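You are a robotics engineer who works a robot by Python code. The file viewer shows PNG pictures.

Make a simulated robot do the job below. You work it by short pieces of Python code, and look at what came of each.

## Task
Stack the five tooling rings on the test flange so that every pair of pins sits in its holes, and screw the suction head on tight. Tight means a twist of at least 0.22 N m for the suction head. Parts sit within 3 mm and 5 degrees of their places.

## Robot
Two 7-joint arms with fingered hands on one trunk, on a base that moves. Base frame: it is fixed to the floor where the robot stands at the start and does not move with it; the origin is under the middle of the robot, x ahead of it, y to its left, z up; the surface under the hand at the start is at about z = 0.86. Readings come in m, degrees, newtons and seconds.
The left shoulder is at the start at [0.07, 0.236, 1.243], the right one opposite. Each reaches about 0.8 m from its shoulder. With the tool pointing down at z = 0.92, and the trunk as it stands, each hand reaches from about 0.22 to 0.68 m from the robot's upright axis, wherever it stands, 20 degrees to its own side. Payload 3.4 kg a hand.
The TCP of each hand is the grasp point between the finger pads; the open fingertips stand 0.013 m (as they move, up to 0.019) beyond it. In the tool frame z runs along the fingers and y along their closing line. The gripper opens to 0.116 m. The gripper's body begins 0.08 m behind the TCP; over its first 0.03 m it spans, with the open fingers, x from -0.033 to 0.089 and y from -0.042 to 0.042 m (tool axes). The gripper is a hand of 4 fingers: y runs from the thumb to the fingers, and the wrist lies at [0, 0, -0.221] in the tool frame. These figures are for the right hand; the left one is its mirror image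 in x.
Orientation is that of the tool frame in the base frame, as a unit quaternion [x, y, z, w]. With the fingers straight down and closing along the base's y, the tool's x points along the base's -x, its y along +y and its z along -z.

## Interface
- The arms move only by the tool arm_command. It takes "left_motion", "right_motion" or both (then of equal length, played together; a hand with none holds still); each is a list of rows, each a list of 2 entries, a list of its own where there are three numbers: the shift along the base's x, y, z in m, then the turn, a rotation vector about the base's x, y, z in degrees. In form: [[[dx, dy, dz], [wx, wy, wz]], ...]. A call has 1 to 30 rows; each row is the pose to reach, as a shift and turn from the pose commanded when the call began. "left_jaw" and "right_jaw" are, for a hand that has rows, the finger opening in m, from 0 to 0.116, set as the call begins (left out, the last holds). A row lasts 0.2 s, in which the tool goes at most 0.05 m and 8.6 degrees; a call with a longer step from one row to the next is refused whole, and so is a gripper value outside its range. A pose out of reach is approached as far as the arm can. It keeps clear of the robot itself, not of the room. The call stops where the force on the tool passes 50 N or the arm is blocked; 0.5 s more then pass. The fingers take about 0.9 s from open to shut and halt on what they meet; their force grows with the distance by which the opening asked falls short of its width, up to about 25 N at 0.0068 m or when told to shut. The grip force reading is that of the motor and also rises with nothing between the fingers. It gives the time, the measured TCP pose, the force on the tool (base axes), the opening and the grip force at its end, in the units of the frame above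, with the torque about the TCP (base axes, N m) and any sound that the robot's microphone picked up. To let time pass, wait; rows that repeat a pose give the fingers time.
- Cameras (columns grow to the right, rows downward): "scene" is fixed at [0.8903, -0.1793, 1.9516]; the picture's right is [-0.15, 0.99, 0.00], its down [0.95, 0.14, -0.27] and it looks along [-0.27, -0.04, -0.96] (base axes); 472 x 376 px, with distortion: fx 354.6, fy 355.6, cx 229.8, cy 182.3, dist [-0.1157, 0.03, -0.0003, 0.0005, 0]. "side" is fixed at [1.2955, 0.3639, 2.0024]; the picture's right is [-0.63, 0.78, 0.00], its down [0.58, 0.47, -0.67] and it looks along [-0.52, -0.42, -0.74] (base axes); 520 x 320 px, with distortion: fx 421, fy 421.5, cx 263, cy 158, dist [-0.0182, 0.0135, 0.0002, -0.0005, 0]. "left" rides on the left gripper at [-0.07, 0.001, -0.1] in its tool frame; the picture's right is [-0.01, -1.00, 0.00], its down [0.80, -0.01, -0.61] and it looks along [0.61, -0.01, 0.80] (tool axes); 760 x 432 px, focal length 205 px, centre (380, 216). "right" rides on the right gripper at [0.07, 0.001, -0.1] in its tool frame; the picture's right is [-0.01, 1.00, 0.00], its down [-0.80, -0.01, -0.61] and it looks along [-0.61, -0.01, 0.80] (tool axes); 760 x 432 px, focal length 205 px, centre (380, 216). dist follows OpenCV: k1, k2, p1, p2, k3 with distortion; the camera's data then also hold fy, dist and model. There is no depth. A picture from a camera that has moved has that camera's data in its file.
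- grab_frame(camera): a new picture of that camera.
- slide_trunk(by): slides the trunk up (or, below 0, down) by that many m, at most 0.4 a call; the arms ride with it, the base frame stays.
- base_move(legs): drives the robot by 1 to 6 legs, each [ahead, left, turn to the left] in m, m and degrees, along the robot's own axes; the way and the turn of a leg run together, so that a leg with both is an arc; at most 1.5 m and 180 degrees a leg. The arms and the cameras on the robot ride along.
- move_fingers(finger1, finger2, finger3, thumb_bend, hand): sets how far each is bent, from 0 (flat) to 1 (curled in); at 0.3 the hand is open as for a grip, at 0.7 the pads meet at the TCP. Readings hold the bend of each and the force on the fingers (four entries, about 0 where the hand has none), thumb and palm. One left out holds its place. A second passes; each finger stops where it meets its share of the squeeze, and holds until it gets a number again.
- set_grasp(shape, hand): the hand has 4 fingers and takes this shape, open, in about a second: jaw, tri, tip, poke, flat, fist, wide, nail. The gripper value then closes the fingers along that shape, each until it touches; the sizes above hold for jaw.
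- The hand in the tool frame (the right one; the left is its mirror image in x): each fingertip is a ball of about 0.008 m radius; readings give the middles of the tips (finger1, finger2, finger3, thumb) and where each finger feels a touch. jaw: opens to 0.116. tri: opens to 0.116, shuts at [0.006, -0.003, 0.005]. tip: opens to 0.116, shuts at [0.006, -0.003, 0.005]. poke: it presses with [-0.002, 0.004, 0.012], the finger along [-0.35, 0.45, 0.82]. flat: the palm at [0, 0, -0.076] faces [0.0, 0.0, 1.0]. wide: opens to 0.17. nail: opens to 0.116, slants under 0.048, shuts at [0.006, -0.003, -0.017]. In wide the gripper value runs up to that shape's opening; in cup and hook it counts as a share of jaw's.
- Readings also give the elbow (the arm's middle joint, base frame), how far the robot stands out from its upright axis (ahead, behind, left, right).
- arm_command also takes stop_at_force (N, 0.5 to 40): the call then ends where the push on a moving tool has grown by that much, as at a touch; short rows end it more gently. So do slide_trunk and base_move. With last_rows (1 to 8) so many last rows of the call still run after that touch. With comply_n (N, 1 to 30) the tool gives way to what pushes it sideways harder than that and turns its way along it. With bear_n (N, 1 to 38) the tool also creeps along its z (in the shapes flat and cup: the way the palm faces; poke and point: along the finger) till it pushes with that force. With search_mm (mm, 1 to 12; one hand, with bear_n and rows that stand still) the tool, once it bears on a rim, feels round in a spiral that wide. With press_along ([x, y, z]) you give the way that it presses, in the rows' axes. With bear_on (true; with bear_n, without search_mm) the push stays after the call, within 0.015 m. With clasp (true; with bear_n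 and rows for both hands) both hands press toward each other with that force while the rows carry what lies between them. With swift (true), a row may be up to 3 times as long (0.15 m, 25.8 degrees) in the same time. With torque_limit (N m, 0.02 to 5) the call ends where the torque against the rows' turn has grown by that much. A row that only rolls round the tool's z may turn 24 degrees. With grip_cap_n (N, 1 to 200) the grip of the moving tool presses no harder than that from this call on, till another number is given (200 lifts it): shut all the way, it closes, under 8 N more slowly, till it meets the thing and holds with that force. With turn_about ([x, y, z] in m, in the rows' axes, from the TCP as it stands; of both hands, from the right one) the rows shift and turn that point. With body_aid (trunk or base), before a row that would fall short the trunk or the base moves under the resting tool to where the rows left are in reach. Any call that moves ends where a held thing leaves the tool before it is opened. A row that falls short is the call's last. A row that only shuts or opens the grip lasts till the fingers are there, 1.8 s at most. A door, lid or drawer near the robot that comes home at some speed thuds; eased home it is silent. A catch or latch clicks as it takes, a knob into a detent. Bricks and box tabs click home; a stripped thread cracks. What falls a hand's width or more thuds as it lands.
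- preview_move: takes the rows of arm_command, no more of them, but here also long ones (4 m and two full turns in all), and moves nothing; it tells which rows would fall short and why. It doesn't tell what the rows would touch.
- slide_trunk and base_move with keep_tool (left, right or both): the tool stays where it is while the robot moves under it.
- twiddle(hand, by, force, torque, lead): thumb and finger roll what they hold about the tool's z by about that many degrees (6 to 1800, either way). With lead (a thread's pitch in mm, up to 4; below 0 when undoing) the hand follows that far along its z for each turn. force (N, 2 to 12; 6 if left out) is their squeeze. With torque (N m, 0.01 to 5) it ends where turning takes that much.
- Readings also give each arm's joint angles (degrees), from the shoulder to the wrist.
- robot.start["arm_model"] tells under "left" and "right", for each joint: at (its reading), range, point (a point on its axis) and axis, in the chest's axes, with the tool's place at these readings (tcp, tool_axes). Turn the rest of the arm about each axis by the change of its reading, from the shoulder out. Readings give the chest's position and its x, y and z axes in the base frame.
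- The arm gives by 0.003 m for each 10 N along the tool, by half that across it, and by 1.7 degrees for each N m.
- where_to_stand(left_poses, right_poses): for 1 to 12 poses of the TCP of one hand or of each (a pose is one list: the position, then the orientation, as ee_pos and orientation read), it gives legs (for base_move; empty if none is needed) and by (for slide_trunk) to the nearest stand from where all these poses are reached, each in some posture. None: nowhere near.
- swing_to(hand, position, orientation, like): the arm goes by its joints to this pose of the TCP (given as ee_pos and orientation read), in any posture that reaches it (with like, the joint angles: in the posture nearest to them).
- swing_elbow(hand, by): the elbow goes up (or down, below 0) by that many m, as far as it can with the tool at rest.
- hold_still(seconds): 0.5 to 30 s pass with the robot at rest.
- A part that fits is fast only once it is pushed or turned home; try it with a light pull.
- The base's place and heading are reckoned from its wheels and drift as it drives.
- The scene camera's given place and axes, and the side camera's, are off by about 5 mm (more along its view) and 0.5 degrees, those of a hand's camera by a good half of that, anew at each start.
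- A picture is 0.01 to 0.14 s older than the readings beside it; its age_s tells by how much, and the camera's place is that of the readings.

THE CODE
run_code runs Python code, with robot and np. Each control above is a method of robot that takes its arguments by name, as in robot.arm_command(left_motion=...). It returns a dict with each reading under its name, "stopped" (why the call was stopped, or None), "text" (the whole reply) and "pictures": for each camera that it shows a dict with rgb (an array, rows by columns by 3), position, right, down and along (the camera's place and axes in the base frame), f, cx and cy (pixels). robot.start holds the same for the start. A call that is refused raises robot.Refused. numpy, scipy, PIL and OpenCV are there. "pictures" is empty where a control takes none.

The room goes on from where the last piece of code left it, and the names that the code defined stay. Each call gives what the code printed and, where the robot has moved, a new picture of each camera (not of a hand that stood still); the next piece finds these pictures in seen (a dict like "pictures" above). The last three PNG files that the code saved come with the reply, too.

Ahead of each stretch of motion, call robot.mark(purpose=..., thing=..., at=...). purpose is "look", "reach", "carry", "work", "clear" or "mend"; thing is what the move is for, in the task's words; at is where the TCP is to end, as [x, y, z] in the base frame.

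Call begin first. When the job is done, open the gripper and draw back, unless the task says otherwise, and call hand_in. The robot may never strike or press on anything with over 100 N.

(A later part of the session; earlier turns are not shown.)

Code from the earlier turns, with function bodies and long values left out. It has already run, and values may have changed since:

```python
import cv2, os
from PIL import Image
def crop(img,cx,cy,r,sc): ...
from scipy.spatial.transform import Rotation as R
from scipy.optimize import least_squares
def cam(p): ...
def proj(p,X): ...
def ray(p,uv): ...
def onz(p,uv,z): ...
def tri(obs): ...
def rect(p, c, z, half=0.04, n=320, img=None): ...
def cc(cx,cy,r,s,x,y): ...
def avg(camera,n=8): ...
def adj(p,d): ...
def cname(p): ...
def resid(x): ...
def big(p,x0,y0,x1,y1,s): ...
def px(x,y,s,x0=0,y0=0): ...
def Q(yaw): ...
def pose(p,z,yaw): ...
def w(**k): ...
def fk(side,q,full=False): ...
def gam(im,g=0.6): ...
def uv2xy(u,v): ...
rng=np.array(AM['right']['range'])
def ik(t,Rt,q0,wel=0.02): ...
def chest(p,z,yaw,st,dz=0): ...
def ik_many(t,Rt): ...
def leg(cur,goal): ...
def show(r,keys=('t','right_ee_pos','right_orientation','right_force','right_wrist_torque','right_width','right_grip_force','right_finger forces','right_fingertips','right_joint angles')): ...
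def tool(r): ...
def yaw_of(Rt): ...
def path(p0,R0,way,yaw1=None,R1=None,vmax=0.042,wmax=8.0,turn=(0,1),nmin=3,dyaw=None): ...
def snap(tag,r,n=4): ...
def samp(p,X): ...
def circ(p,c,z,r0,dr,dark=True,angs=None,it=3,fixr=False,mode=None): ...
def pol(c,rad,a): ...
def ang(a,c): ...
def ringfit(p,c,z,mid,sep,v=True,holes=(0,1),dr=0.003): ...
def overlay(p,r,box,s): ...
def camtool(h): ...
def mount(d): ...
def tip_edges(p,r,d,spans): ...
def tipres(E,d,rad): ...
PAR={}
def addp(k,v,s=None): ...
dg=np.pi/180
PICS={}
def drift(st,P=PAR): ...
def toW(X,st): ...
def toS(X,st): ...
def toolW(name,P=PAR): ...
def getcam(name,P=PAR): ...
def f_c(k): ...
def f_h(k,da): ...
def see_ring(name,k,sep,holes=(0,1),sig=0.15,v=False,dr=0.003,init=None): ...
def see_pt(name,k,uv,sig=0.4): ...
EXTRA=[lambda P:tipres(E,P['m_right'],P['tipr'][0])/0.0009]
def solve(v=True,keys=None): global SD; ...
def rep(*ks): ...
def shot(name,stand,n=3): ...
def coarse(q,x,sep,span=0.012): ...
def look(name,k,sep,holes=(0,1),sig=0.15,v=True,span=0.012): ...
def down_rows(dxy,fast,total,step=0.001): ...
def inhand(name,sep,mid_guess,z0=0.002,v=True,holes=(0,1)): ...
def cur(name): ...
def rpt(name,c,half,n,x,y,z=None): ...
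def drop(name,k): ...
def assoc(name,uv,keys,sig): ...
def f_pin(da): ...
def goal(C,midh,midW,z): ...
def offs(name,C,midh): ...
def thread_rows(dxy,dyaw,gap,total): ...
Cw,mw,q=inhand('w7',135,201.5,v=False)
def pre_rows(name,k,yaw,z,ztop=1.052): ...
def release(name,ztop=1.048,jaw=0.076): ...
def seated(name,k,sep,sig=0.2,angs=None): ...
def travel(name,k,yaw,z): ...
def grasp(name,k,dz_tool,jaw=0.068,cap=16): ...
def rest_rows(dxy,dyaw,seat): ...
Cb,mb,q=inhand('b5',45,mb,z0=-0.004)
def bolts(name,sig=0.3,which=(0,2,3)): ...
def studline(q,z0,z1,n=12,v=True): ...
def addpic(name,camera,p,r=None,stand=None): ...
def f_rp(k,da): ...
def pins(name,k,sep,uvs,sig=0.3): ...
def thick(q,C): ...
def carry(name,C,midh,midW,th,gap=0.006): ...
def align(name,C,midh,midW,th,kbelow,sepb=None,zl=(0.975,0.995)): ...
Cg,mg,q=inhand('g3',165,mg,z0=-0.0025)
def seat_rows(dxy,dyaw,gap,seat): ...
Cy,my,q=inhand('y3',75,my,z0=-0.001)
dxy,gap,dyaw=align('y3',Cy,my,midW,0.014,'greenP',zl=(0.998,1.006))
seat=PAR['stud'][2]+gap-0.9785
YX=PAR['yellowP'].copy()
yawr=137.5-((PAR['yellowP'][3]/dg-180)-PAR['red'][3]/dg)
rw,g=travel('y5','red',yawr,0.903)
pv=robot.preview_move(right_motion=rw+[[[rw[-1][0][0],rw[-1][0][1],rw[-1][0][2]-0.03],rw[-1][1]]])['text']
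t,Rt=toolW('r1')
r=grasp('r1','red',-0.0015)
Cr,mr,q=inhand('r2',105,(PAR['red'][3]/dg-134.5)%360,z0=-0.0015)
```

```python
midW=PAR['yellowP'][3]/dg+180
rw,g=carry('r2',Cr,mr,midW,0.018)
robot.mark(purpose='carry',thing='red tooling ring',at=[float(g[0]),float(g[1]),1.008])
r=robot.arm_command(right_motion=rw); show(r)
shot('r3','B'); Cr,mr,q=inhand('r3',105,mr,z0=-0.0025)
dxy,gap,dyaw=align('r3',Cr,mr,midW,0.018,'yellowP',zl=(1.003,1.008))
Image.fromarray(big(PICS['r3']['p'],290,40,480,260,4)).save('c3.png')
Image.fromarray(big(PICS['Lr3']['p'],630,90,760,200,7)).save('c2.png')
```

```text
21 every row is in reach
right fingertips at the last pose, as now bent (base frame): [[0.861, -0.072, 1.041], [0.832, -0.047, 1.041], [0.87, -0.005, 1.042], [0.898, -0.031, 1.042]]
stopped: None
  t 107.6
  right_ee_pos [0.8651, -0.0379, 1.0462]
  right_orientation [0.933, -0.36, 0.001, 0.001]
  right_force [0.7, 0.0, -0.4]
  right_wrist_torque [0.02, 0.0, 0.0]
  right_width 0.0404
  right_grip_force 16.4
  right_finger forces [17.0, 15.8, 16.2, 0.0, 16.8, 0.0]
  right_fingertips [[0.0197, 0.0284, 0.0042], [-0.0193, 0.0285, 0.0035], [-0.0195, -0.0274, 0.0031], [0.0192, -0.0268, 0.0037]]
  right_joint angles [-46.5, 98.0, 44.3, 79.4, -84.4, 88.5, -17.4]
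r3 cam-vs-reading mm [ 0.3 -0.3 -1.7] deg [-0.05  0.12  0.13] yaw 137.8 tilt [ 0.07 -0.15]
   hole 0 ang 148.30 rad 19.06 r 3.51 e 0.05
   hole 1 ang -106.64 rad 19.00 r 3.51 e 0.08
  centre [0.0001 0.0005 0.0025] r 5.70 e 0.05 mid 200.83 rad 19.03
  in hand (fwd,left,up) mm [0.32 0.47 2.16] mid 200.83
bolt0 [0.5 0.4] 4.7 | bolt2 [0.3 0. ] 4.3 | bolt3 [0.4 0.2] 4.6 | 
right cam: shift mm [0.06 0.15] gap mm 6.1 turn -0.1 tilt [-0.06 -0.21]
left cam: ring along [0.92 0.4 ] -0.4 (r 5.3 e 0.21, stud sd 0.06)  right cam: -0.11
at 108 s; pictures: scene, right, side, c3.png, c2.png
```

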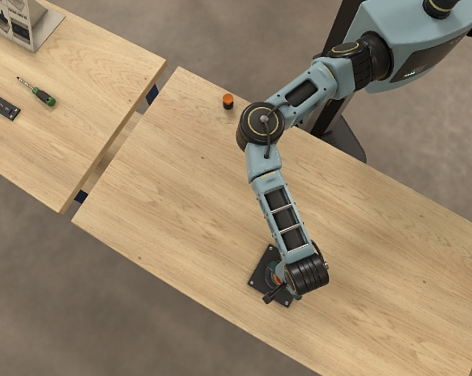

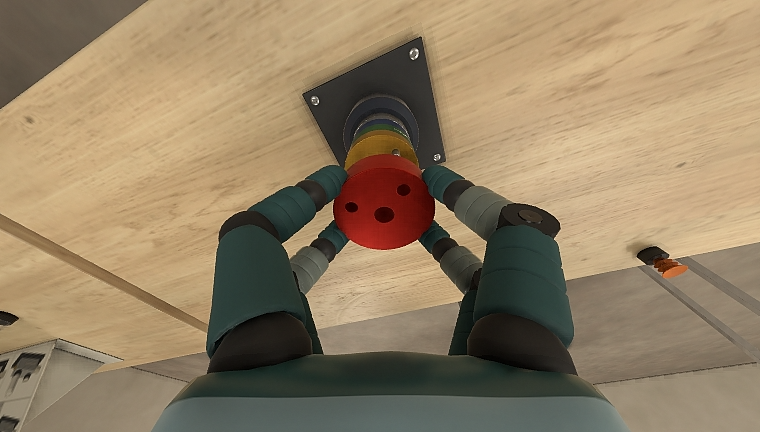

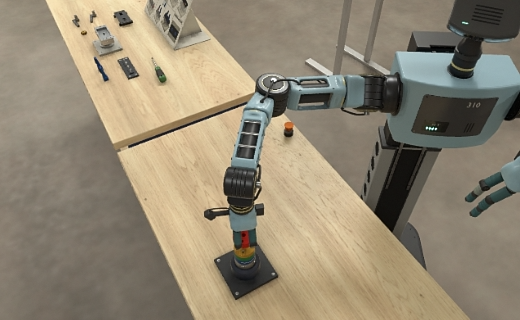

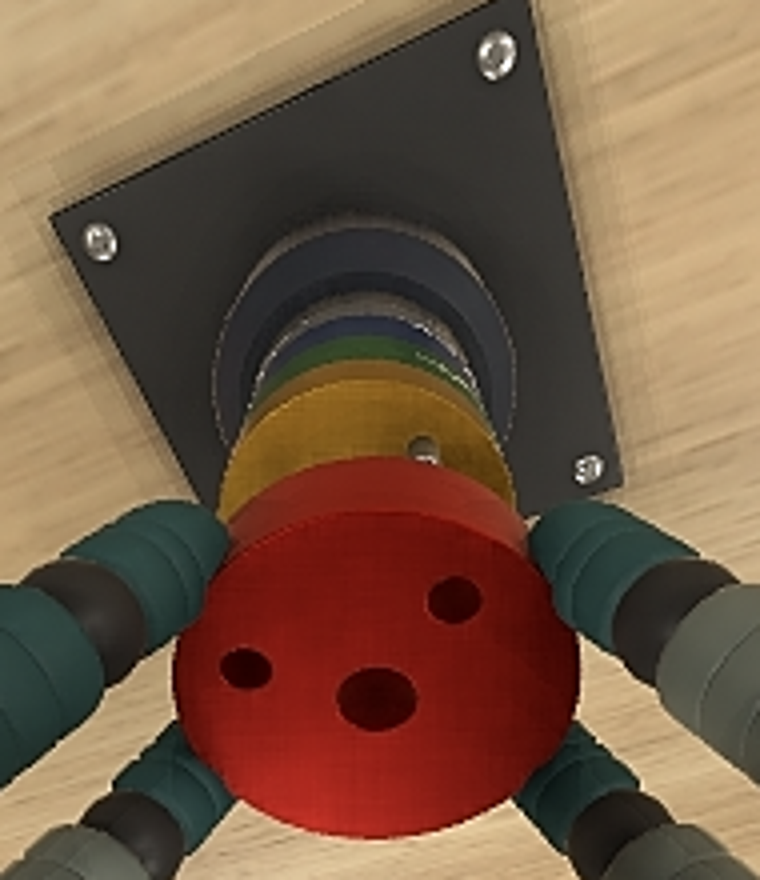

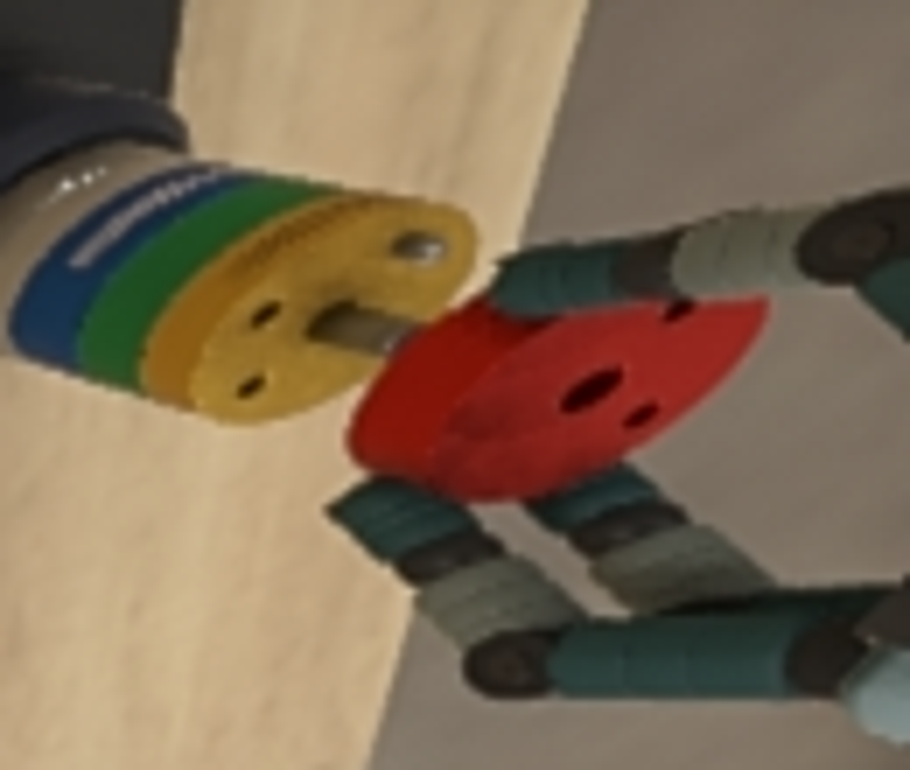

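```python
seat=PAR['stud'][2]+gap-0.9925; print(seat)
r=robot.arm_command(right_motion=seat_rows(dxy*0+[0.0,0.0001],0,gap,seat),stop_at_force=8); show(r)
shot('r4','B'); print(PICS['r4']['t'],'went down',PICS['r3']['t'][2]-PICS['r4']['t'][2])
Image.fromarray(big(avg('left',3),600,75,730,185,7)).save('c2.png')
Image.fromarray(gam(big(PICS['r4']['p'],290,100,480,300,4))).save('c3.png')
Image.fromarray(gam(np.hstack([big(PICS['y4']['p'],660,250,750,320,9),big(PICS['g4']['p'],675,255,760,325,9)]))).save('c1.png')
```

```text
0.03631400868426471
stopped: stopped in row 9 (right hand): the force on the tool changed by as much as was asked; the commanded pose now lies on the row's line, as far along as the tool got
  t 110.0
  right_ee_pos [0.8664, -0.0381, 1.0279]
  right_orientation [0.933, -0.36, 0.001, 0.002]
  right_force [-0.5, 0.0, -1.0]
  right_wrist_torque [0.04, 0.05, -0.01]
  right_width 0.0401
  right_grip_force 15.9
  right_finger forces [16.5, 16.7, 17.3, 0.0, 15.6, 0.1]
  right_fingertips [[0.0197, 0.0284, 0.0042], [-0.0193, 0.0285, 0.0035], [-0.019, -0.0283, 0.0039], [0.0192, -0.0268, 0.0037]]
  right_joint angles [-48.1, 98.3, 42.5, 79.2, -83.6, 85.2, -17.6]
r4 cam-vs-reading mm [-1.1 -0.2 -2.2] deg [0.09 0.15 0.24] yaw 137.8 tilt [ 0.02 -0.26]
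[ 0.86527688 -0.03829831  1.02566455] went down 0.018807834561519243
at 110 s; pictures: scene, right, side, c2.png, c3.png, c1.png
```

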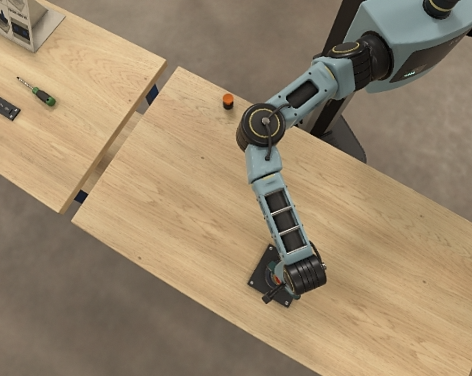

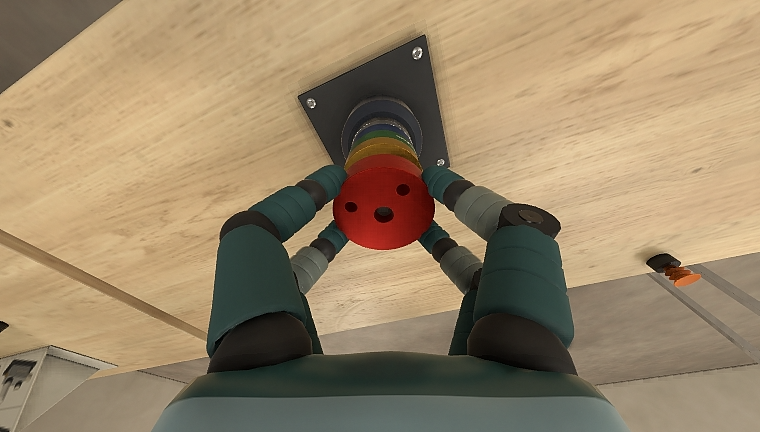

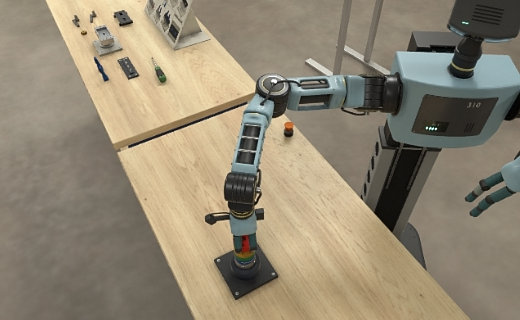

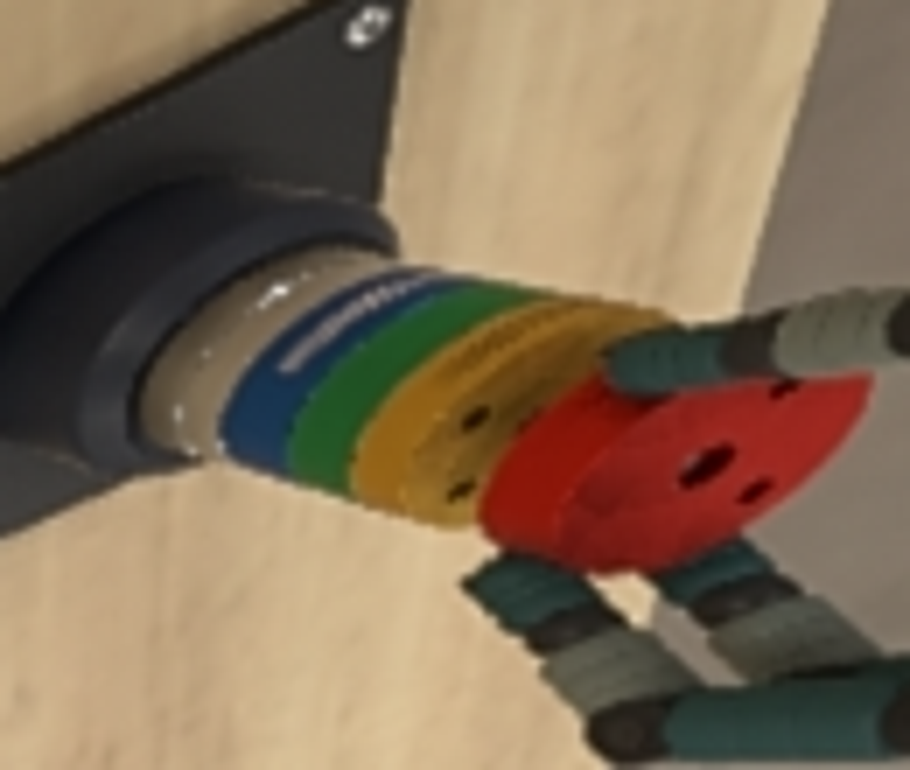

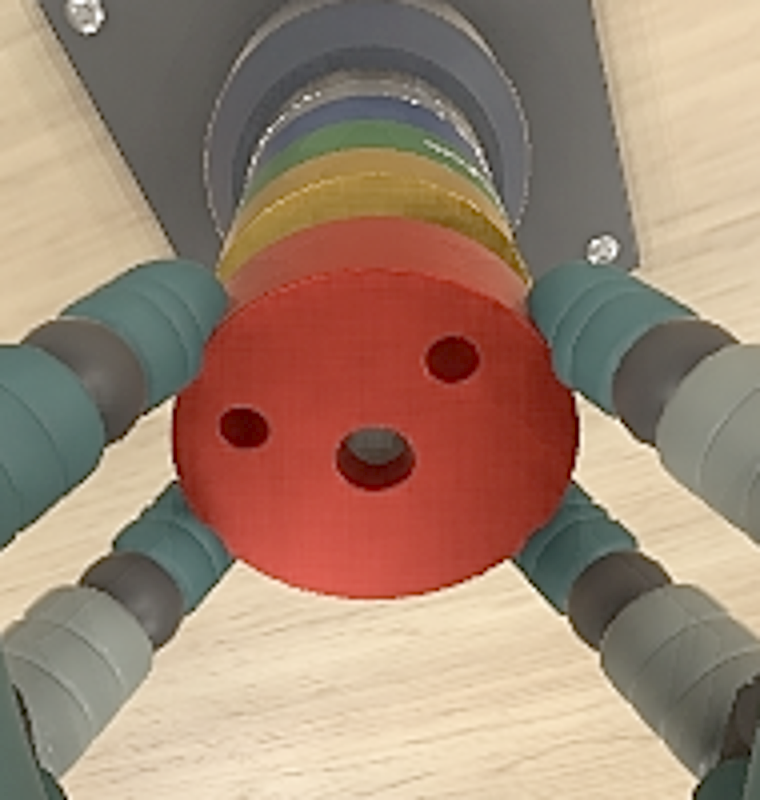

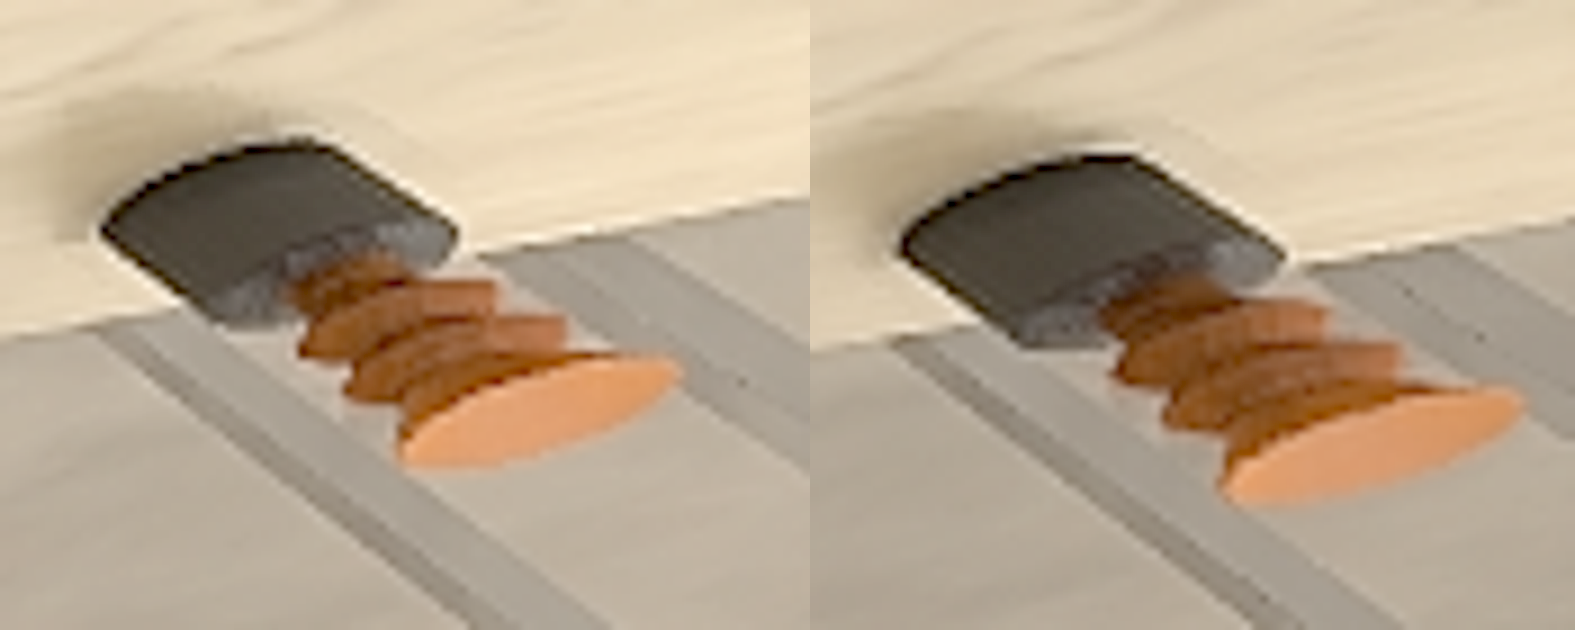

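```python
Cr,mr,q=inhand('r4',105,mr,z0=-0.0025)
bolts('r4')
for n in ['g4','y4','b6']: bolts(n,which=(2,3))
solve(v=False)
for n,C_,m_ in [('w8',Cw,mw),('b5',Cb,mb),('b6',Cb,mb),('g4',Cg,mg),('y4',Cy,my),('r3',Cr,mr),('r4',Cr,mr)]:
    o=offs(n,C_,m_); print(n,(o[0]*1000).round(2),round(o[1],4),round(o[2],2),o[3].round(2),PICS[n]['r']['right_force'])
Image.fromarray(gam(rect(q,Cr,Cr[2]-0.0058,0.012,600),0.45)).save('c1.png')
```

```text
hole 0 ang 148.67 rad 19.07 r 3.52 e 0.06
   hole 1 ang -106.85 rad 19.05 r 3.46 e 0.09
  centre [0.     0.0002 0.0025] r 5.70 e 0.09 mid 200.91 rad 19.06
  in hand (fwd,left,up) mm [0.15 0.24 2.3 ] mid 200.91
bolt0 [ 0.2 -0.1] 4.7 | bolt2 [0.  0.1] 4.6 | bolt3 [-0.  0.] 4.7 | 
bolt2 [0.5 1.1] 4.1 | bolt3 [0.5 1.1] 4.7 | 
bolt2 [-0.8 -0.3] 4.2 | bolt3 [-0.5 -0.7] 4.7 | 
bolt2 [-0.  -0.1] 4.2 | bolt3 [ 0.3 -0.3] 4.8 | 
w8 [-0.37  0.39] 1.0229 338.29 [-0.05  0.09] [-0.4, 1.2, -0.6]
b5 [-0.66 -0.26] 1.0294 158.36 [-0.03  0.08] [-0.4, 0.3, -1.0]
b6 [0.39 0.1 ] 0.9605 158.34 [0.07 0.11] [0.4, 1.1, 1.1]
g4 [ 0.37 -0.36] 0.9791 338.4 [ 0.14 -0.05] [0.8, -0.1, 5.3]
y4 [-0.13  0.07] 0.9927 158.37 [-0.08 -0.05] [-1.5, 0.4, 4.9]
r3 [-0.21  0.09] 1.047 338.66 [-0.06 -0.21] [0.7, 0.0, -0.4]
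r4 [-0.42  0.04] 1.028 338.74 [-0.13 -0.17] [-0.5, 0.0, -1.0]
at 110 s; pictures: c1.png
```

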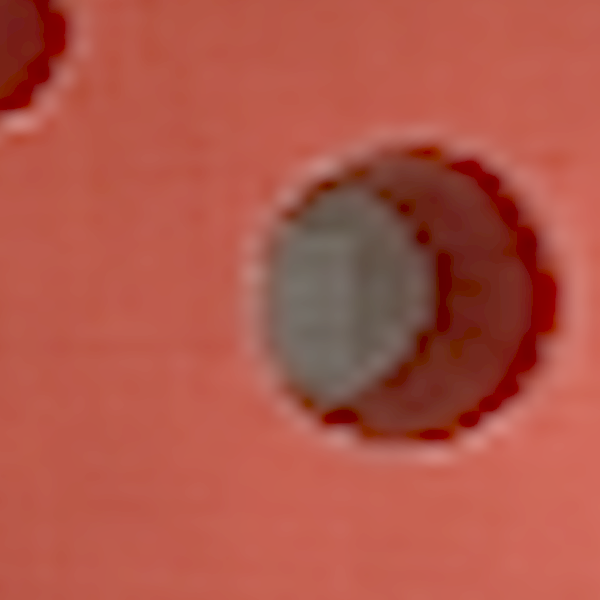

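```python
seat=offs('r4',Cr,mr)[1]-0.018-0.9925; print(seat)
zs=[0,0.002,0.005]+[seat+a for a in(-0.009,-0.007,-0.005,-0.003,-0.0015,-0.0003,0.0007,0.0015,0.0022)]
r=robot.arm_command(right_motion=[[[-0.0008,0.0001,-float(z)],[0,0,0]] for z in zs],stop_at_force=8); show(r)
shot('r5','B'); print(PICS['r5']['t'],'went down',PICS['r4']['t'][2]-PICS['r5']['t'][2])
Image.fromarray(big(avg('left',3),600,75,730,185,7)).save('c2.png')
Image.fromarray(gam(big(PICS['r5']['p'],290,100,480,300,4))).save('c3.png')
```

```text
0.017543101827881435
stopped: None
  t 113.0
  right_ee_pos [0.8646, -0.0379, 1.01]
  right_orientation [0.933, -0.36, 0.002, 0.0]
  right_force [1.0, -0.7, 2.1]
  right_wrist_torque [0.06, -0.04, -0.02]
  right_width 0.0399
  right_grip_force 16.3
  right_finger forces [17.1, 16.9, 17.6, 0.0, 16.6, 0.1]
  right_fingertips [[0.0197, 0.0284, 0.0042], [-0.0193, 0.0285, 0.0035], [-0.019, -0.0283, 0.0039], [0.0192, -0.0268, 0.0037]]
  right_joint angles [-49.6, 98.2, 41.0, 79.6, -83.3, 82.1, -17.4]
r5 cam-vs-reading mm [ 0.   1.  -1.6] deg [-0.08  0.1   0.18] yaw 137.8 tilt [ 0.21 -0.08]
[ 0.864649   -0.03694054  1.00835589] went down 0.01730866339965753
at 113 s; pictures: scene, right, side, c2.png, c3.png
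```

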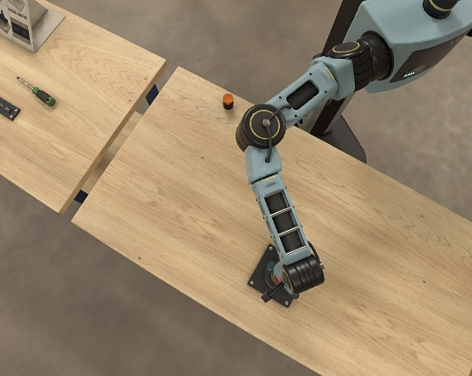

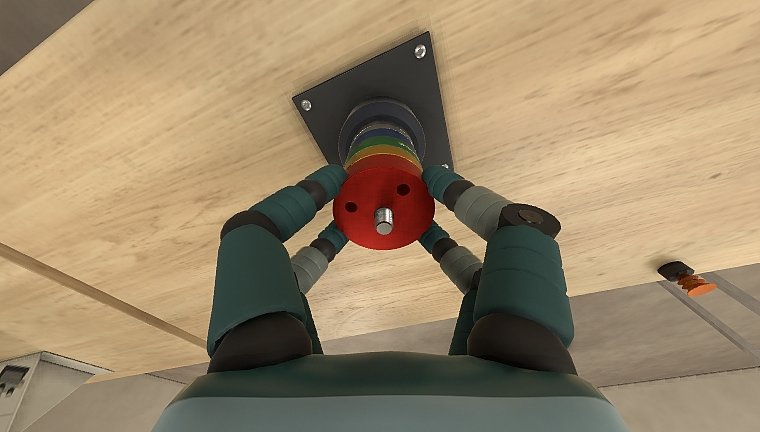

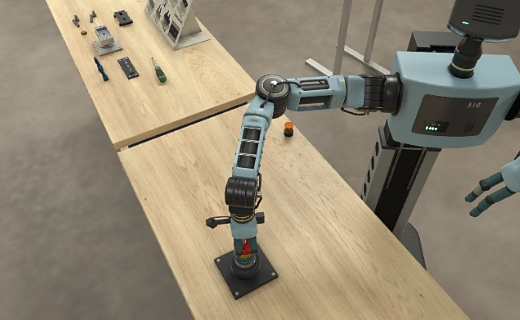

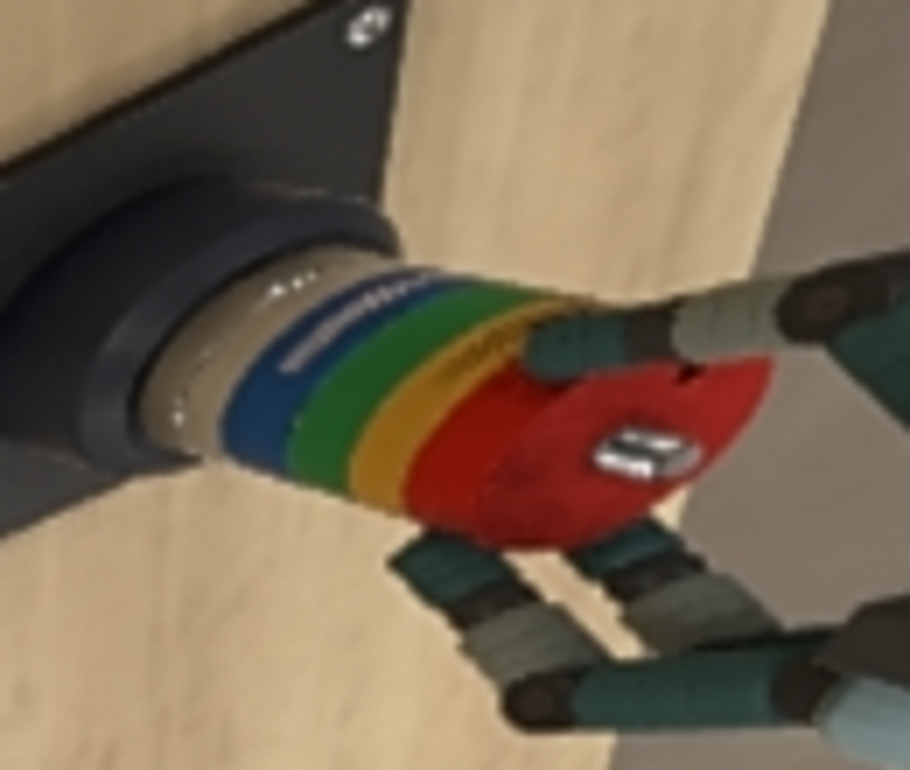

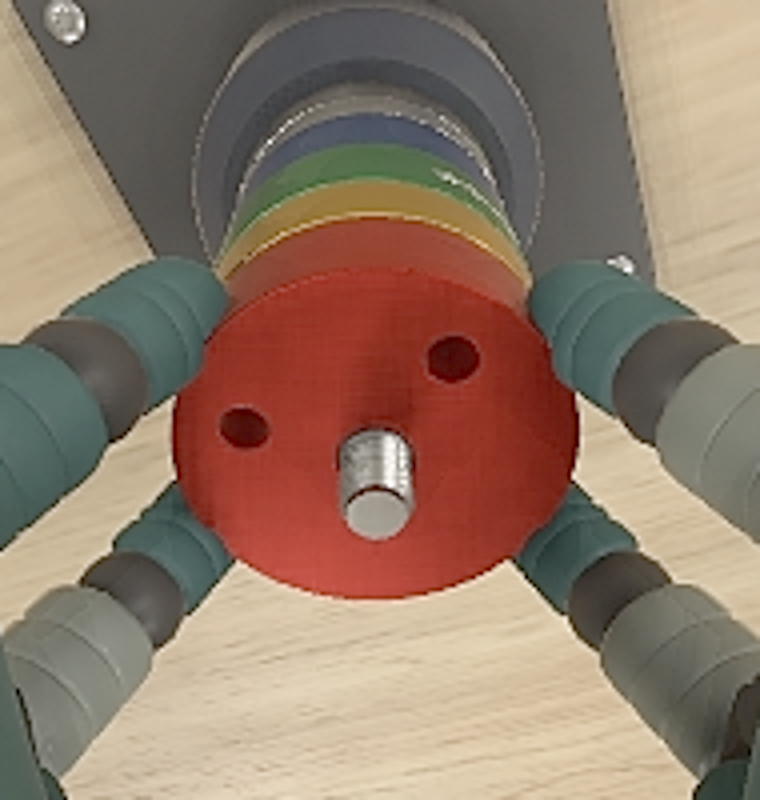

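```python
robot.mark(purpose='clear',thing='red tooling ring',at=[0.865,-0.038,1.05])
r=robot.arm_command(right_motion=release('r5',ztop=1.05),right_jaw=0.076); print(r['stopped'],r['right_ee_pos'],r['right_force'])
shot('r6','B')
addp('redP',np.r_[PAR['stud'][:2],1.0105,338.7*dg],[.01,.01,.01,10*dg]); EXTRA.append(lambda P:(P['redP'][:2]-P['stud'][:2])/0.0005)
bolts('r6'); solve(v=False); seated('r6','redP',105,angs=list(range(50,240,5)))
see_pt('y4','head',px(541,412,9,660,250),0.4); see_pt('g4','head',px(1375-810,446,9,675,255),0.4)
solve(); rep('stud','redP','head')
def ringpts(c,z,rad,n=60):
    a=np.linspace(0,2*np.pi,n); return np.c_[c[0]+rad*np.cos(a),c[1]+rad*np.sin(a),np.full(n,z)]
def draw(name,box,s,curves,g=0.6):
    q=getcam(name); im=gam(big(q,*box,s),g).copy()
    for X,col in curves:
        for u,v in proj(q,X): cv2.circle(im,(int((u-box[0]+.5)*s),int((v-box[1]+.5)*s)),1,col,-1)
    return im
H=PAR['head']; cur_=[(ringpts(H,0.8595,0.016),(255,0,0)),(ringpts(H,0.8815,0.016),(0,255,0)),(ringpts(H,H[2],0.017),(0,0,255))]
Image.fromarray(np.hstack([draw('y4',(660,250,750,320),9,cur_),draw('Sright',(450,45,520,115),9,cur_)])).save('c1.png')
Image.fromarray(gam(rect(getcam('r6'),PAR['redP'],PAR['redP'][2],0.045,600))).save('c2.png')
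```

```text
None [0.8633, -0.0387, 1.0482] [-0.9, -0.3, -0.4]
r6 cam-vs-reading mm [-0.1  0.9 -0.3] deg [-0.01  0.05  0.2 ] yaw 137.8 tilt [ 0.07 -0.15]
bolt0 [-0.8  0.4] 4.8 | bolt2 [-0.8  0.8] 4.3 | bolt3 [-0.7  0.4] 4.7 | 
redP rim [-0.5  0.2  0. ] 28.82 0.05 holes [(np.float64(-73.9), np.float64(19.11), np.float64(0.07)), (np.float64(31.1), np.float64(18.97), np.float64(0.09))]
rms 0.4 worst [('Sright', 'green', [2.2, -0.5]), ('g5', 'greenP', [0.2, 1.8]), ('Sscene', 'yellow', [-0.3, -1.4]), ('Sscene', 'red', [-0.8, 1.3])]
stud [ 863.9  -38.9 1022.7] [] +- [1.2 1.2 0.8] []
redP [ 863.6  -38.8 1010.6] [338.73] +- [1.2 1.2 1.2] [0.4]
head [ 328.9 -275.9  907.4] [] +- [1.  1.  1.1] []
at 115 s; pictures: scene, right, side, c1.png, c2.png
```

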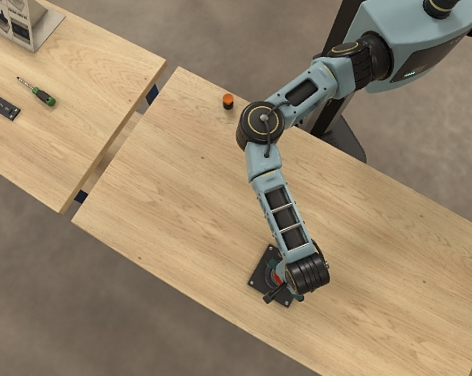

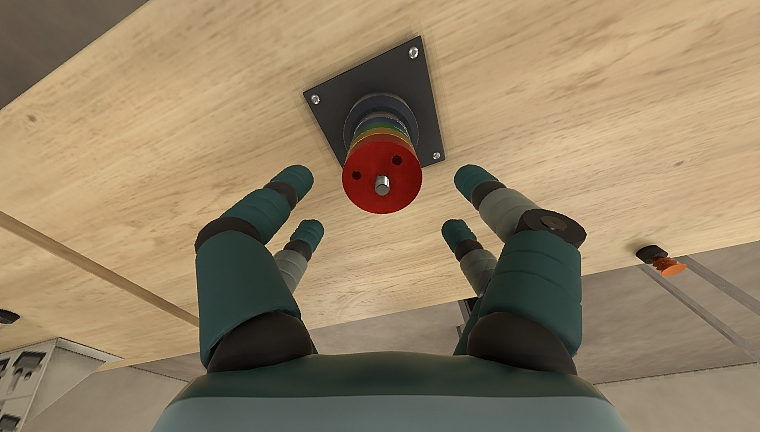

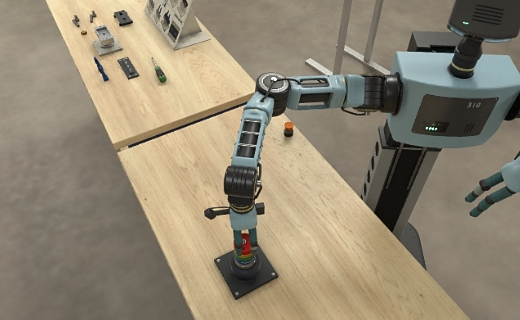

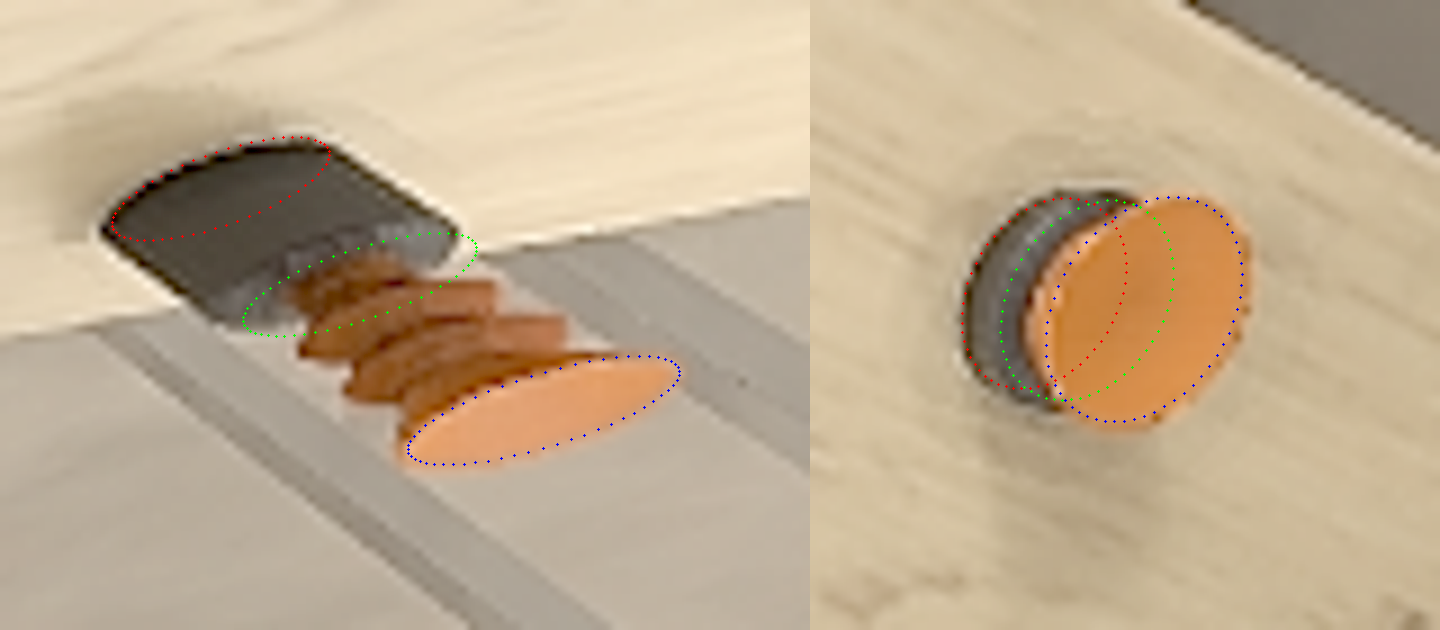

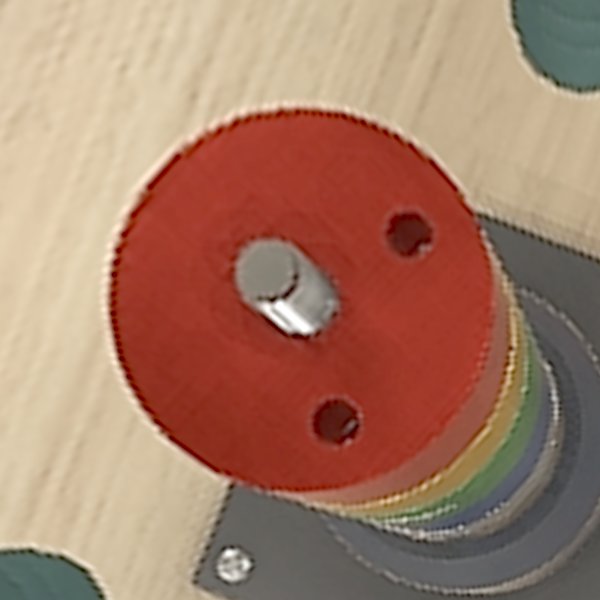

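```python
hS=toS(PAR['head'],'B'); print(hS)
robot.mark(purpose='reach',thing='suction head',at=[float(hS[0]),float(hS[1]),0.876])
r=robot.set_grasp(shape='tip',hand='right'); show(r); print(r['right_bend'])
shot('h0','B')
for yaw in (90,137,170):
    rw,g=travel('h0','head',yaw,0.93)
    print(yaw,len(rw),robot.preview_move(right_motion=rw+[[[rw[-1][0][0],rw[-1][0][1],rw[-1][0][2]-dz],rw[-1][1]] for dz in(0.03,0.056)])['text'])
```

```text
[ 0.33038904 -0.27726543  0.90743919]
stopped: None
  t 116.1
  right_ee_pos [0.8633, -0.0387, 1.0482]
  right_orientation [0.933, -0.36, 0.001, 0.001]
  right_force [-0.2, 0.3, 0.3]
  right_wrist_torque [0.0, -0.01, -0.01]
  right_width 0.1153
  right_grip_force 0.2
  right_finger forces [0.0, 0.0, 0.0, 0.0, 0.0, 0.1]
  right_fingertips [[0.019, 0.0656, 0.0053], [-0.0187, 0.0663, 0.0044], [-0.0188, -0.0647, 0.0059], [0.0187, -0.0663, 0.0046]]
  right_joint angles [-44.4, 98.2, 42.4, 79.6, -84.1, 88.8, -17.3]
[0.3, 0.3, 0.3, 0.3]
h0 cam-vs-reading mm [-0.1  1.  -0.3] deg [-0.04  0.09  0.2 ] yaw 137.8 tilt [ 0.07 -0.15]
90 17 right hand would fall short: row 14, 15, 16, 17, 18, 19 (row 14: the arm would meet the robot's body; short by 0.02 m and 2.0 degrees; another posture of the arm reaches the last pose; with body_aid the robot looks for a place from which the rows are in reach)
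right fingertips at the last pose, as now bent (base frame): [[0.266, -0.297, 0.87], [0.266, -0.259, 0.871], [0.397, -0.259, 0.87], [0.398, -0.297, 0.87]]
137 17 right hand would fall short: row 14, 15, 16, 17, 18, 19 (row 14: the arm would meet the robot's body; short by 0.02 m and 0.0 degrees; another posture of the arm reaches the last pose; with body_aid the robot looks for a place from which the rows are in reach)
right fingertips at the last pose, as now bent (base frame): [[0.301, -0.339, 0.87], [0.273, -0.313, 0.871], [0.362, -0.218, 0.87], [0.391, -0.243, 0.87]]
170 17 right hand would fall short: row 14, 15, 16, 17, 18, 19 (row 14: the arm would meet the robot's body; short by 0.021 m and 1.0 degrees; another posture of the arm reaches the last pose; with body_aid the robot looks for a place from which the rows are in reach)
right fingertips at the last pose, as now bent (base frame): [[0.339, -0.346, 0.87], [0.302, -0.34, 0.871], [0.324, -0.211, 0.87], [0.362, -0.216, 0.87]]
at 116 s; pictures: scene, right, side
```

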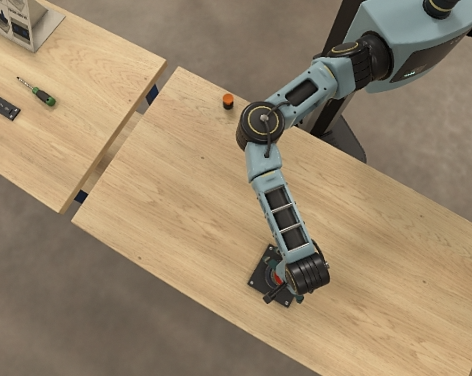

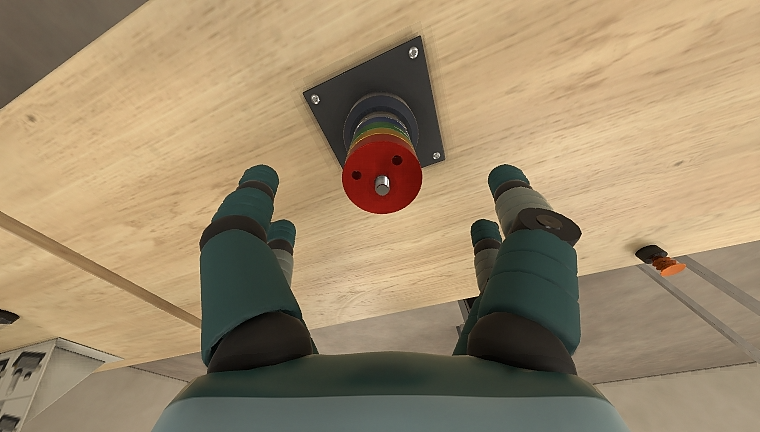

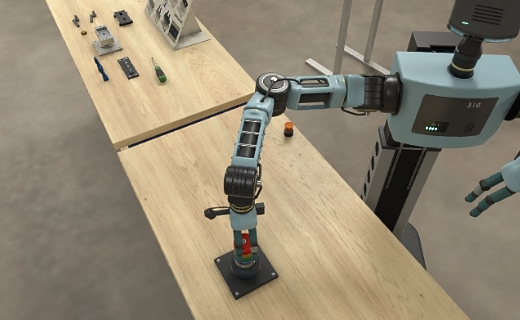

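```python
p0,R0=cur('h0'); g=np.r_[hS[:2],0.93]
def tryway(way,yaw,lab):
    rw=path(p0,R0,way,yaw1=yaw,turn=(0,0.95),vmax=0.044,wmax=8.4)
    ex=[[[rw[-1][0][0],rw[-1][0][1],rw[-1][0][2]-dz],rw[-1][1]] for dz in(0.03,0.056)]
    print(lab,yaw,len(rw),robot.preview_move(right_motion=rw+ex)['text'].split('\n')[0][:260]); return rw
tryway([[0.78,-0.12,1.045],[0.55,-0.38,0.97],[0.38,-0.37,0.94],g],137,'outward')
tryway([[0.78,-0.10,1.04],[0.62,-0.20,0.93],[0.45,-0.27,0.93],g],137,'low')
tryway([[0.76,-0.06,1.04],[0.55,-0.05,0.95],[0.42,-0.2,0.93],g],137,'inward low')
tryway([[0.76,-0.10,1.07],[0.55,-0.25,1.08],[0.37,-0.32,1.0],g],137,'high')
stB=tuple(r['robot x, y, heading']); print(stB)
def postures(p,z,yaw,n=24,dz=0):
    t,Rt=chest(p,z,yaw,stB,dz); out=[]
    wr=t-0.221*Rt[:,2]; sh=np.array([0.067,-0.234,0]); ax=(wr-sh)/np.linalg.norm(wr-sh); up=np.array([0,0,1.])-ax*ax[2]; up/=np.linalg.norm(up); sd=np.cross(ax,up)
    rs=np.random.RandomState(1)
    for sw in np.arange(-180,180,360/n):
        e=np.cos(sw*dg)*up+np.sin(sw*dg)*sd; o=np.cross(ax,e); found=[]
        for k in range(5):
            q0=rng[:,0]+(rng[:,1]-rng[:,0])*(0.15+0.7*rs.rand(7))
            def f(q):
                a,B,pts=fk('right',q,True); v=pts[3]-sh
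                return np.r_[(a-t)*1000,R.from_matrix(B@Rt.T).as_rotvec()*200,100*np.arctan2(v@o,v@e)]
            s=least_squares(f,q0,bounds=(rng[:,0],rng[:,1]),max_nfev=30)
            if s.cost<0.5: print('  swivel',sw,s.x.round(0),'elbow',fk('right',s.x,True)[2][3].round(2)); break
print('head'); postures(hS,0.876,137,18)
```

```text
outward 137 20 right hand would fall short: row 22 (row 22: joint 2, 3 at its end (1 is at the shoulder); short by 0.019 m and 0.0 degrees; another posture of the arm reaches the last pose; with body_aid the robot looks for a place from which the rows are in reach)
low 137 17 right hand would fall short: row 19 (row 19: joint 2, 3 at its end (1 is at the shoulder); short by 0.018 m and 0.0 degrees; another posture of the arm reaches the last pose; with body_aid the robot looks for a place from which the rows are in reach)
inward low 137 17 right hand would fall short: row 8, 9, 10, 11, 12, 13, 14, 15, 16, 17, 18, 19 (row 8: joint 4 at its end (1 is at the shoulder); short by 0.035 m and 0.0 degrees; another posture of the arm reaches the last pose; with body_aid the robot looks for a place from 
high 137 18 right hand would fall short: row 9, 10, 11, 12, 13, 14, 15, 16, 17, 18, 19, 20 (row 9: joint 2, 6 at its end (1 is at the shoulder); short by 0.027 m and 0.0 degrees; another posture of the arm reaches the last pose; with body_aid the robot looks for a place f
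(0.1899, 0.1708, 35.4)
head
  swivel -100.0 [ 51.  58. 145. 121. -63. -83. -22.] elbow [ 0.15 -0.48 -0.1 ]
  swivel -80.0 [ 81.  71. 126. 121. -73. -68. -28.] elbow [ 0.13 -0.5  -0.03]
  swivel -60.0 [146.  75.  72. 121.  98.  52. 147.] elbow [ 0.09 -0.51  0.04]
  swivel -40.0 [   9.  116. -140.  121.  -92.  -35.  -34.] elbow [ 0.03 -0.49  0.1 ]
at 116 s; pictures: scene, side
```

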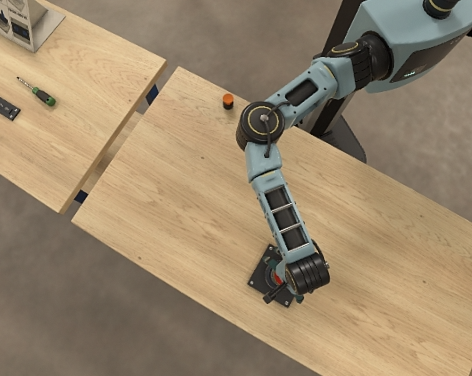

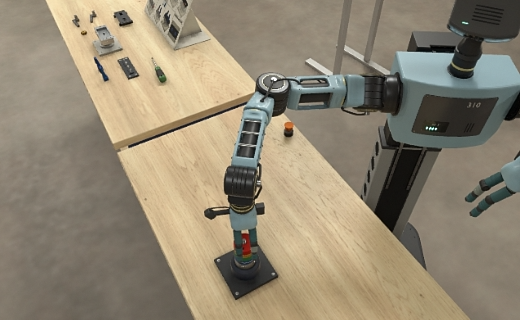

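```python
def sweep(p,z,yaw,q0,dz=0,st=None,step=10,lab=''):
    t,Rt=chest(p,z,yaw,st or stB,dz)
    wr=t-0.221*Rt[:,2]; sh=np.array([0.067,-0.234,0]); ax=(wr-sh)/np.linalg.norm(wr-sh); up=np.array([0,0,1.])-ax*ax[2]; up/=np.linalg.norm(up); sd=np.cross(ax,up)
    s=least_squares(lambda q:np.r_[(fk('right',q)[0]-t)*1000,R.from_matrix(fk('right',q)[1]@Rt.T).as_rotvec()*200,0.01*(q-q0)],q0,max_nfev=60)
    v=fk('right',s.x,True)[2][3]-sh; sw0=np.degrees(np.arctan2(v@sd,v@up)); res={}
    for sg in(1,-1):
        q=s.x.copy()
        for k in range(10):
            sw=step*round(sw0/step)+sg*k*step; e=np.cos(sw*dg)*up+np.sin(sw*dg)*sd; o=np.cross(ax,e)
            def f(q):
                a,B,pts=fk('right',q,True); v=pts[3]-sh
                return np.r_[(a-t)*1000,R.from_matrix(B@Rt.T).as_rotvec()*200,100*np.arctan2(v@o,v@e)]
            q=least_squares(f,q,max_nfev=30).x; res[sw]=q.copy()
    print(lab)
    for sw in sorted(res):
        q=res[sw]; m=np.min(np.minimum(q-rng[:,0],rng[:,1]-q))
        if m>-12: print('   ',sw,q.round(0),'margin',round(m),'elbow',fk('right',q,True)[2][3].round(2))
qlow=np.array([-50,-10,110,120,-130,95,-80.])
sweep(hS,0.876,137,qlow,lab='low branch')
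sweep(hS,0.876,137,qlow,dz=-0.05,lab='low branch, trunk -0.05')
sweep(hS,0.876,137,np.array([-31,112,-107,122,-86,-46,-30.]),lab='high branch')
```

```text
low branch
    100 [ -69.  -24.   78.  121. -117.   83.  -91.] margin -3 elbow [-0.17 -0.15 -0.1 ]
    110 [ -59.  -26.   87.  121. -122.   91.  -95.] margin -3 elbow [-0.15 -0.14 -0.13]
    120 [ -49.  -25.   95.  121. -128.   97. -100.] margin -2 elbow [-0.13 -0.14 -0.17]
    130 [ -39.  -24.  104.  121. -135.  104. -106.] margin -1 elbow [-0.1  -0.15 -0.2 ]
    140 [ -30.  -21.  111.  121. -142.  109. -112.] margin 2 elbow [-0.07 -0.16 -0.22]
    150 [ -21.  -17.  119.  121. -151.  114. -120.] margin 1 elbow [-0.04 -0.18 -0.25]
    160 [ -13.  -13.  125.  121. -160.  117. -128.] margin -2 elbow [-0.01 -0.2  -0.26]
    170 [  -6.   -7.  130.  121. -170.  119. -137.] margin -6 elbow [ 0.02 -0.22 -0.27]
low branch, trunk -0.05
    100 [ -73.  -25.   84.  126. -110.   89.  -90.] margin -7 elbow [-0.18 -0.14 -0.08]
    110 [ -63.  -25.   92.  126. -116.   97.  -93.] margin -2 elbow [-0.16 -0.14 -0.12]
    120 [ -52.  -24.  100.  126. -122.  104.  -97.] margin -1 elbow [-0.14 -0.15 -0.15]
    130 [ -43.  -22.  108.  126. -129.  111. -103.] margin 1 elbow [-0.12 -0.16 -0.19]
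    140 [ -34.  -19.  115.  126. -137.  117. -109.] margin -2 elbow [-0.09 -0.17 -0.22]
    150 [ -25.  -14.  121.  126. -146.  122. -116.] margin -7 elbow [-0.06 -0.19 -0.24]
    160 [ -17.   -9.  127.  126. -156.  127. -125.] margin -12 elbow [-0.03 -0.21 -0.26]
high branch
    -70 [-69. 105. -78. 121. -77. -60. -31.] margin -3 elbow [ 0.11 -0.51  0.01]
    -60 [ -34.  105. -108.  121.  -82.  -52.  -33.] margin 23 elbow [ 0.09 -0.51  0.04]
    -50 [  -8.  110. -129.  121.  -86.  -44.  -34.] margin 18 elbow [ 0.06 -0.5   0.07]
    -40 [   9.  116. -140.  121.  -92.  -35.  -34.] margin 7 elbow [ 0.03 -0.49  0.1 ]
    -30 [  20.  124. -146.  121.  -99.  -27.  -33.] margin 1 elbow [-0.   -0.47  0.12]
    -20 [  28.  131. -148.  121. -109.  -19.  -27.] margin -1 elbow [-0.03 -0.45  0.14]
    -10 [  35.  139. -148.  121. -129.  -12.  -12.] margin -1 elbow [-0.07 -0.43  0.15]
at 116 s; pictures: none, as the robot has not moved
```

```python
def world(q,st=None):
    x,y,h=st or stB; t,Rt,pts=fk('right',q,True); Rh=R.from_euler('z',h,degrees=True); o=np.array([x,y,1.2437])
    return Rh.apply(t)+o,Rh.as_matrix()@Rt,Rh.apply(pts)+o
qn=np.array(r['right_joint angles']); print(world(qn)[0],r['right_ee_pos'])
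def solveq(p,z,yaw,q0):
    t,Rt=chest(p,z,yaw,stB)
    return least_squares(lambda q:np.r_[(fk('right',q)[0]-t)*1000,R.from_matrix(fk('right',q)[1]@Rt.T).as_rotvec()*200,0.01*(q-q0)],q0,max_nfev=60).x
for z in (0.94,0.97):
    qh=solveq(hS,z,137,np.array([-30,105,-110,124,-80,-55,-20.])); print('goal',z,qh.round(0))
    for a in np.linspace(0,1,11):
        t,Rt,pts=world(qn+(qh-qn)*a); print('  %.1f'%a,t.round(3),'tilt',round(np.degrees(np.arccos(-Rt[2,2]))),'elbow',pts[3].round(2))
```

```text
[ 0.85789215 -0.03820206  1.047869  ] [0.8633, -0.0387, 1.0482]
goal 0.94 [ -37.  114. -115.  127.  -91.  -58.  -29.]
  0.0 [ 0.858 -0.038  1.048] tilt 0 elbow [ 0.58 -0.17  1.27]
  0.1 [ 0.849 -0.037  0.969] tilt 4 elbow [ 0.58 -0.16  1.27]
  0.2 [ 0.819 -0.049  0.893] tilt 5 elbow [ 0.58 -0.16  1.27]
  0.3 [ 0.77  -0.072  0.829] tilt 5 elbow [ 0.58 -0.16  1.27]
  0.4 [ 0.705 -0.104  0.782] tilt 4 elbow [ 0.58 -0.16  1.27]
  0.5 [ 0.63  -0.143  0.757] tilt 4 elbow [ 0.58 -0.17  1.28]
  0.6 [ 0.551 -0.182  0.756] tilt 6 elbow [ 0.58 -0.17  1.28]
  0.7 [ 0.477 -0.218  0.778] tilt 7 elbow [ 0.58 -0.17  1.29]
  0.8 [ 0.413 -0.246  0.82 ] tilt 7 elbow [ 0.57 -0.17  1.3 ]
  0.9 [ 0.363 -0.266  0.875] tilt 5 elbow [ 0.57 -0.17  1.31]
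code60:12: RuntimeWarning: invalid value encountered in arccos
  t,Rt,pts=world(qn+(qh-qn)*a); print('  %.1f'%a,t.round(3),'tilt',round(np.degrees(np.arccos(-Rt[2,2]))),'elbow',pts[3].round(2))
Traceback (most recent call last):
  File "code60", line 12, in <module>
    t,Rt,pts=world(qn+(qh-qn)*a); print('  %.1f'%a,t.round(3),'tilt',round(np.degrees(np.arccos(-Rt[2,2]))),'elbow',pts[3].round(2))
                                                                     ~~~~~^^^^^^^^^^^^^^^^^^^^^^^^^^^^^^^^^
ValueError: cannot convert float NaN to integer
at 116 s; pictures: none, as the robot has not moved
```

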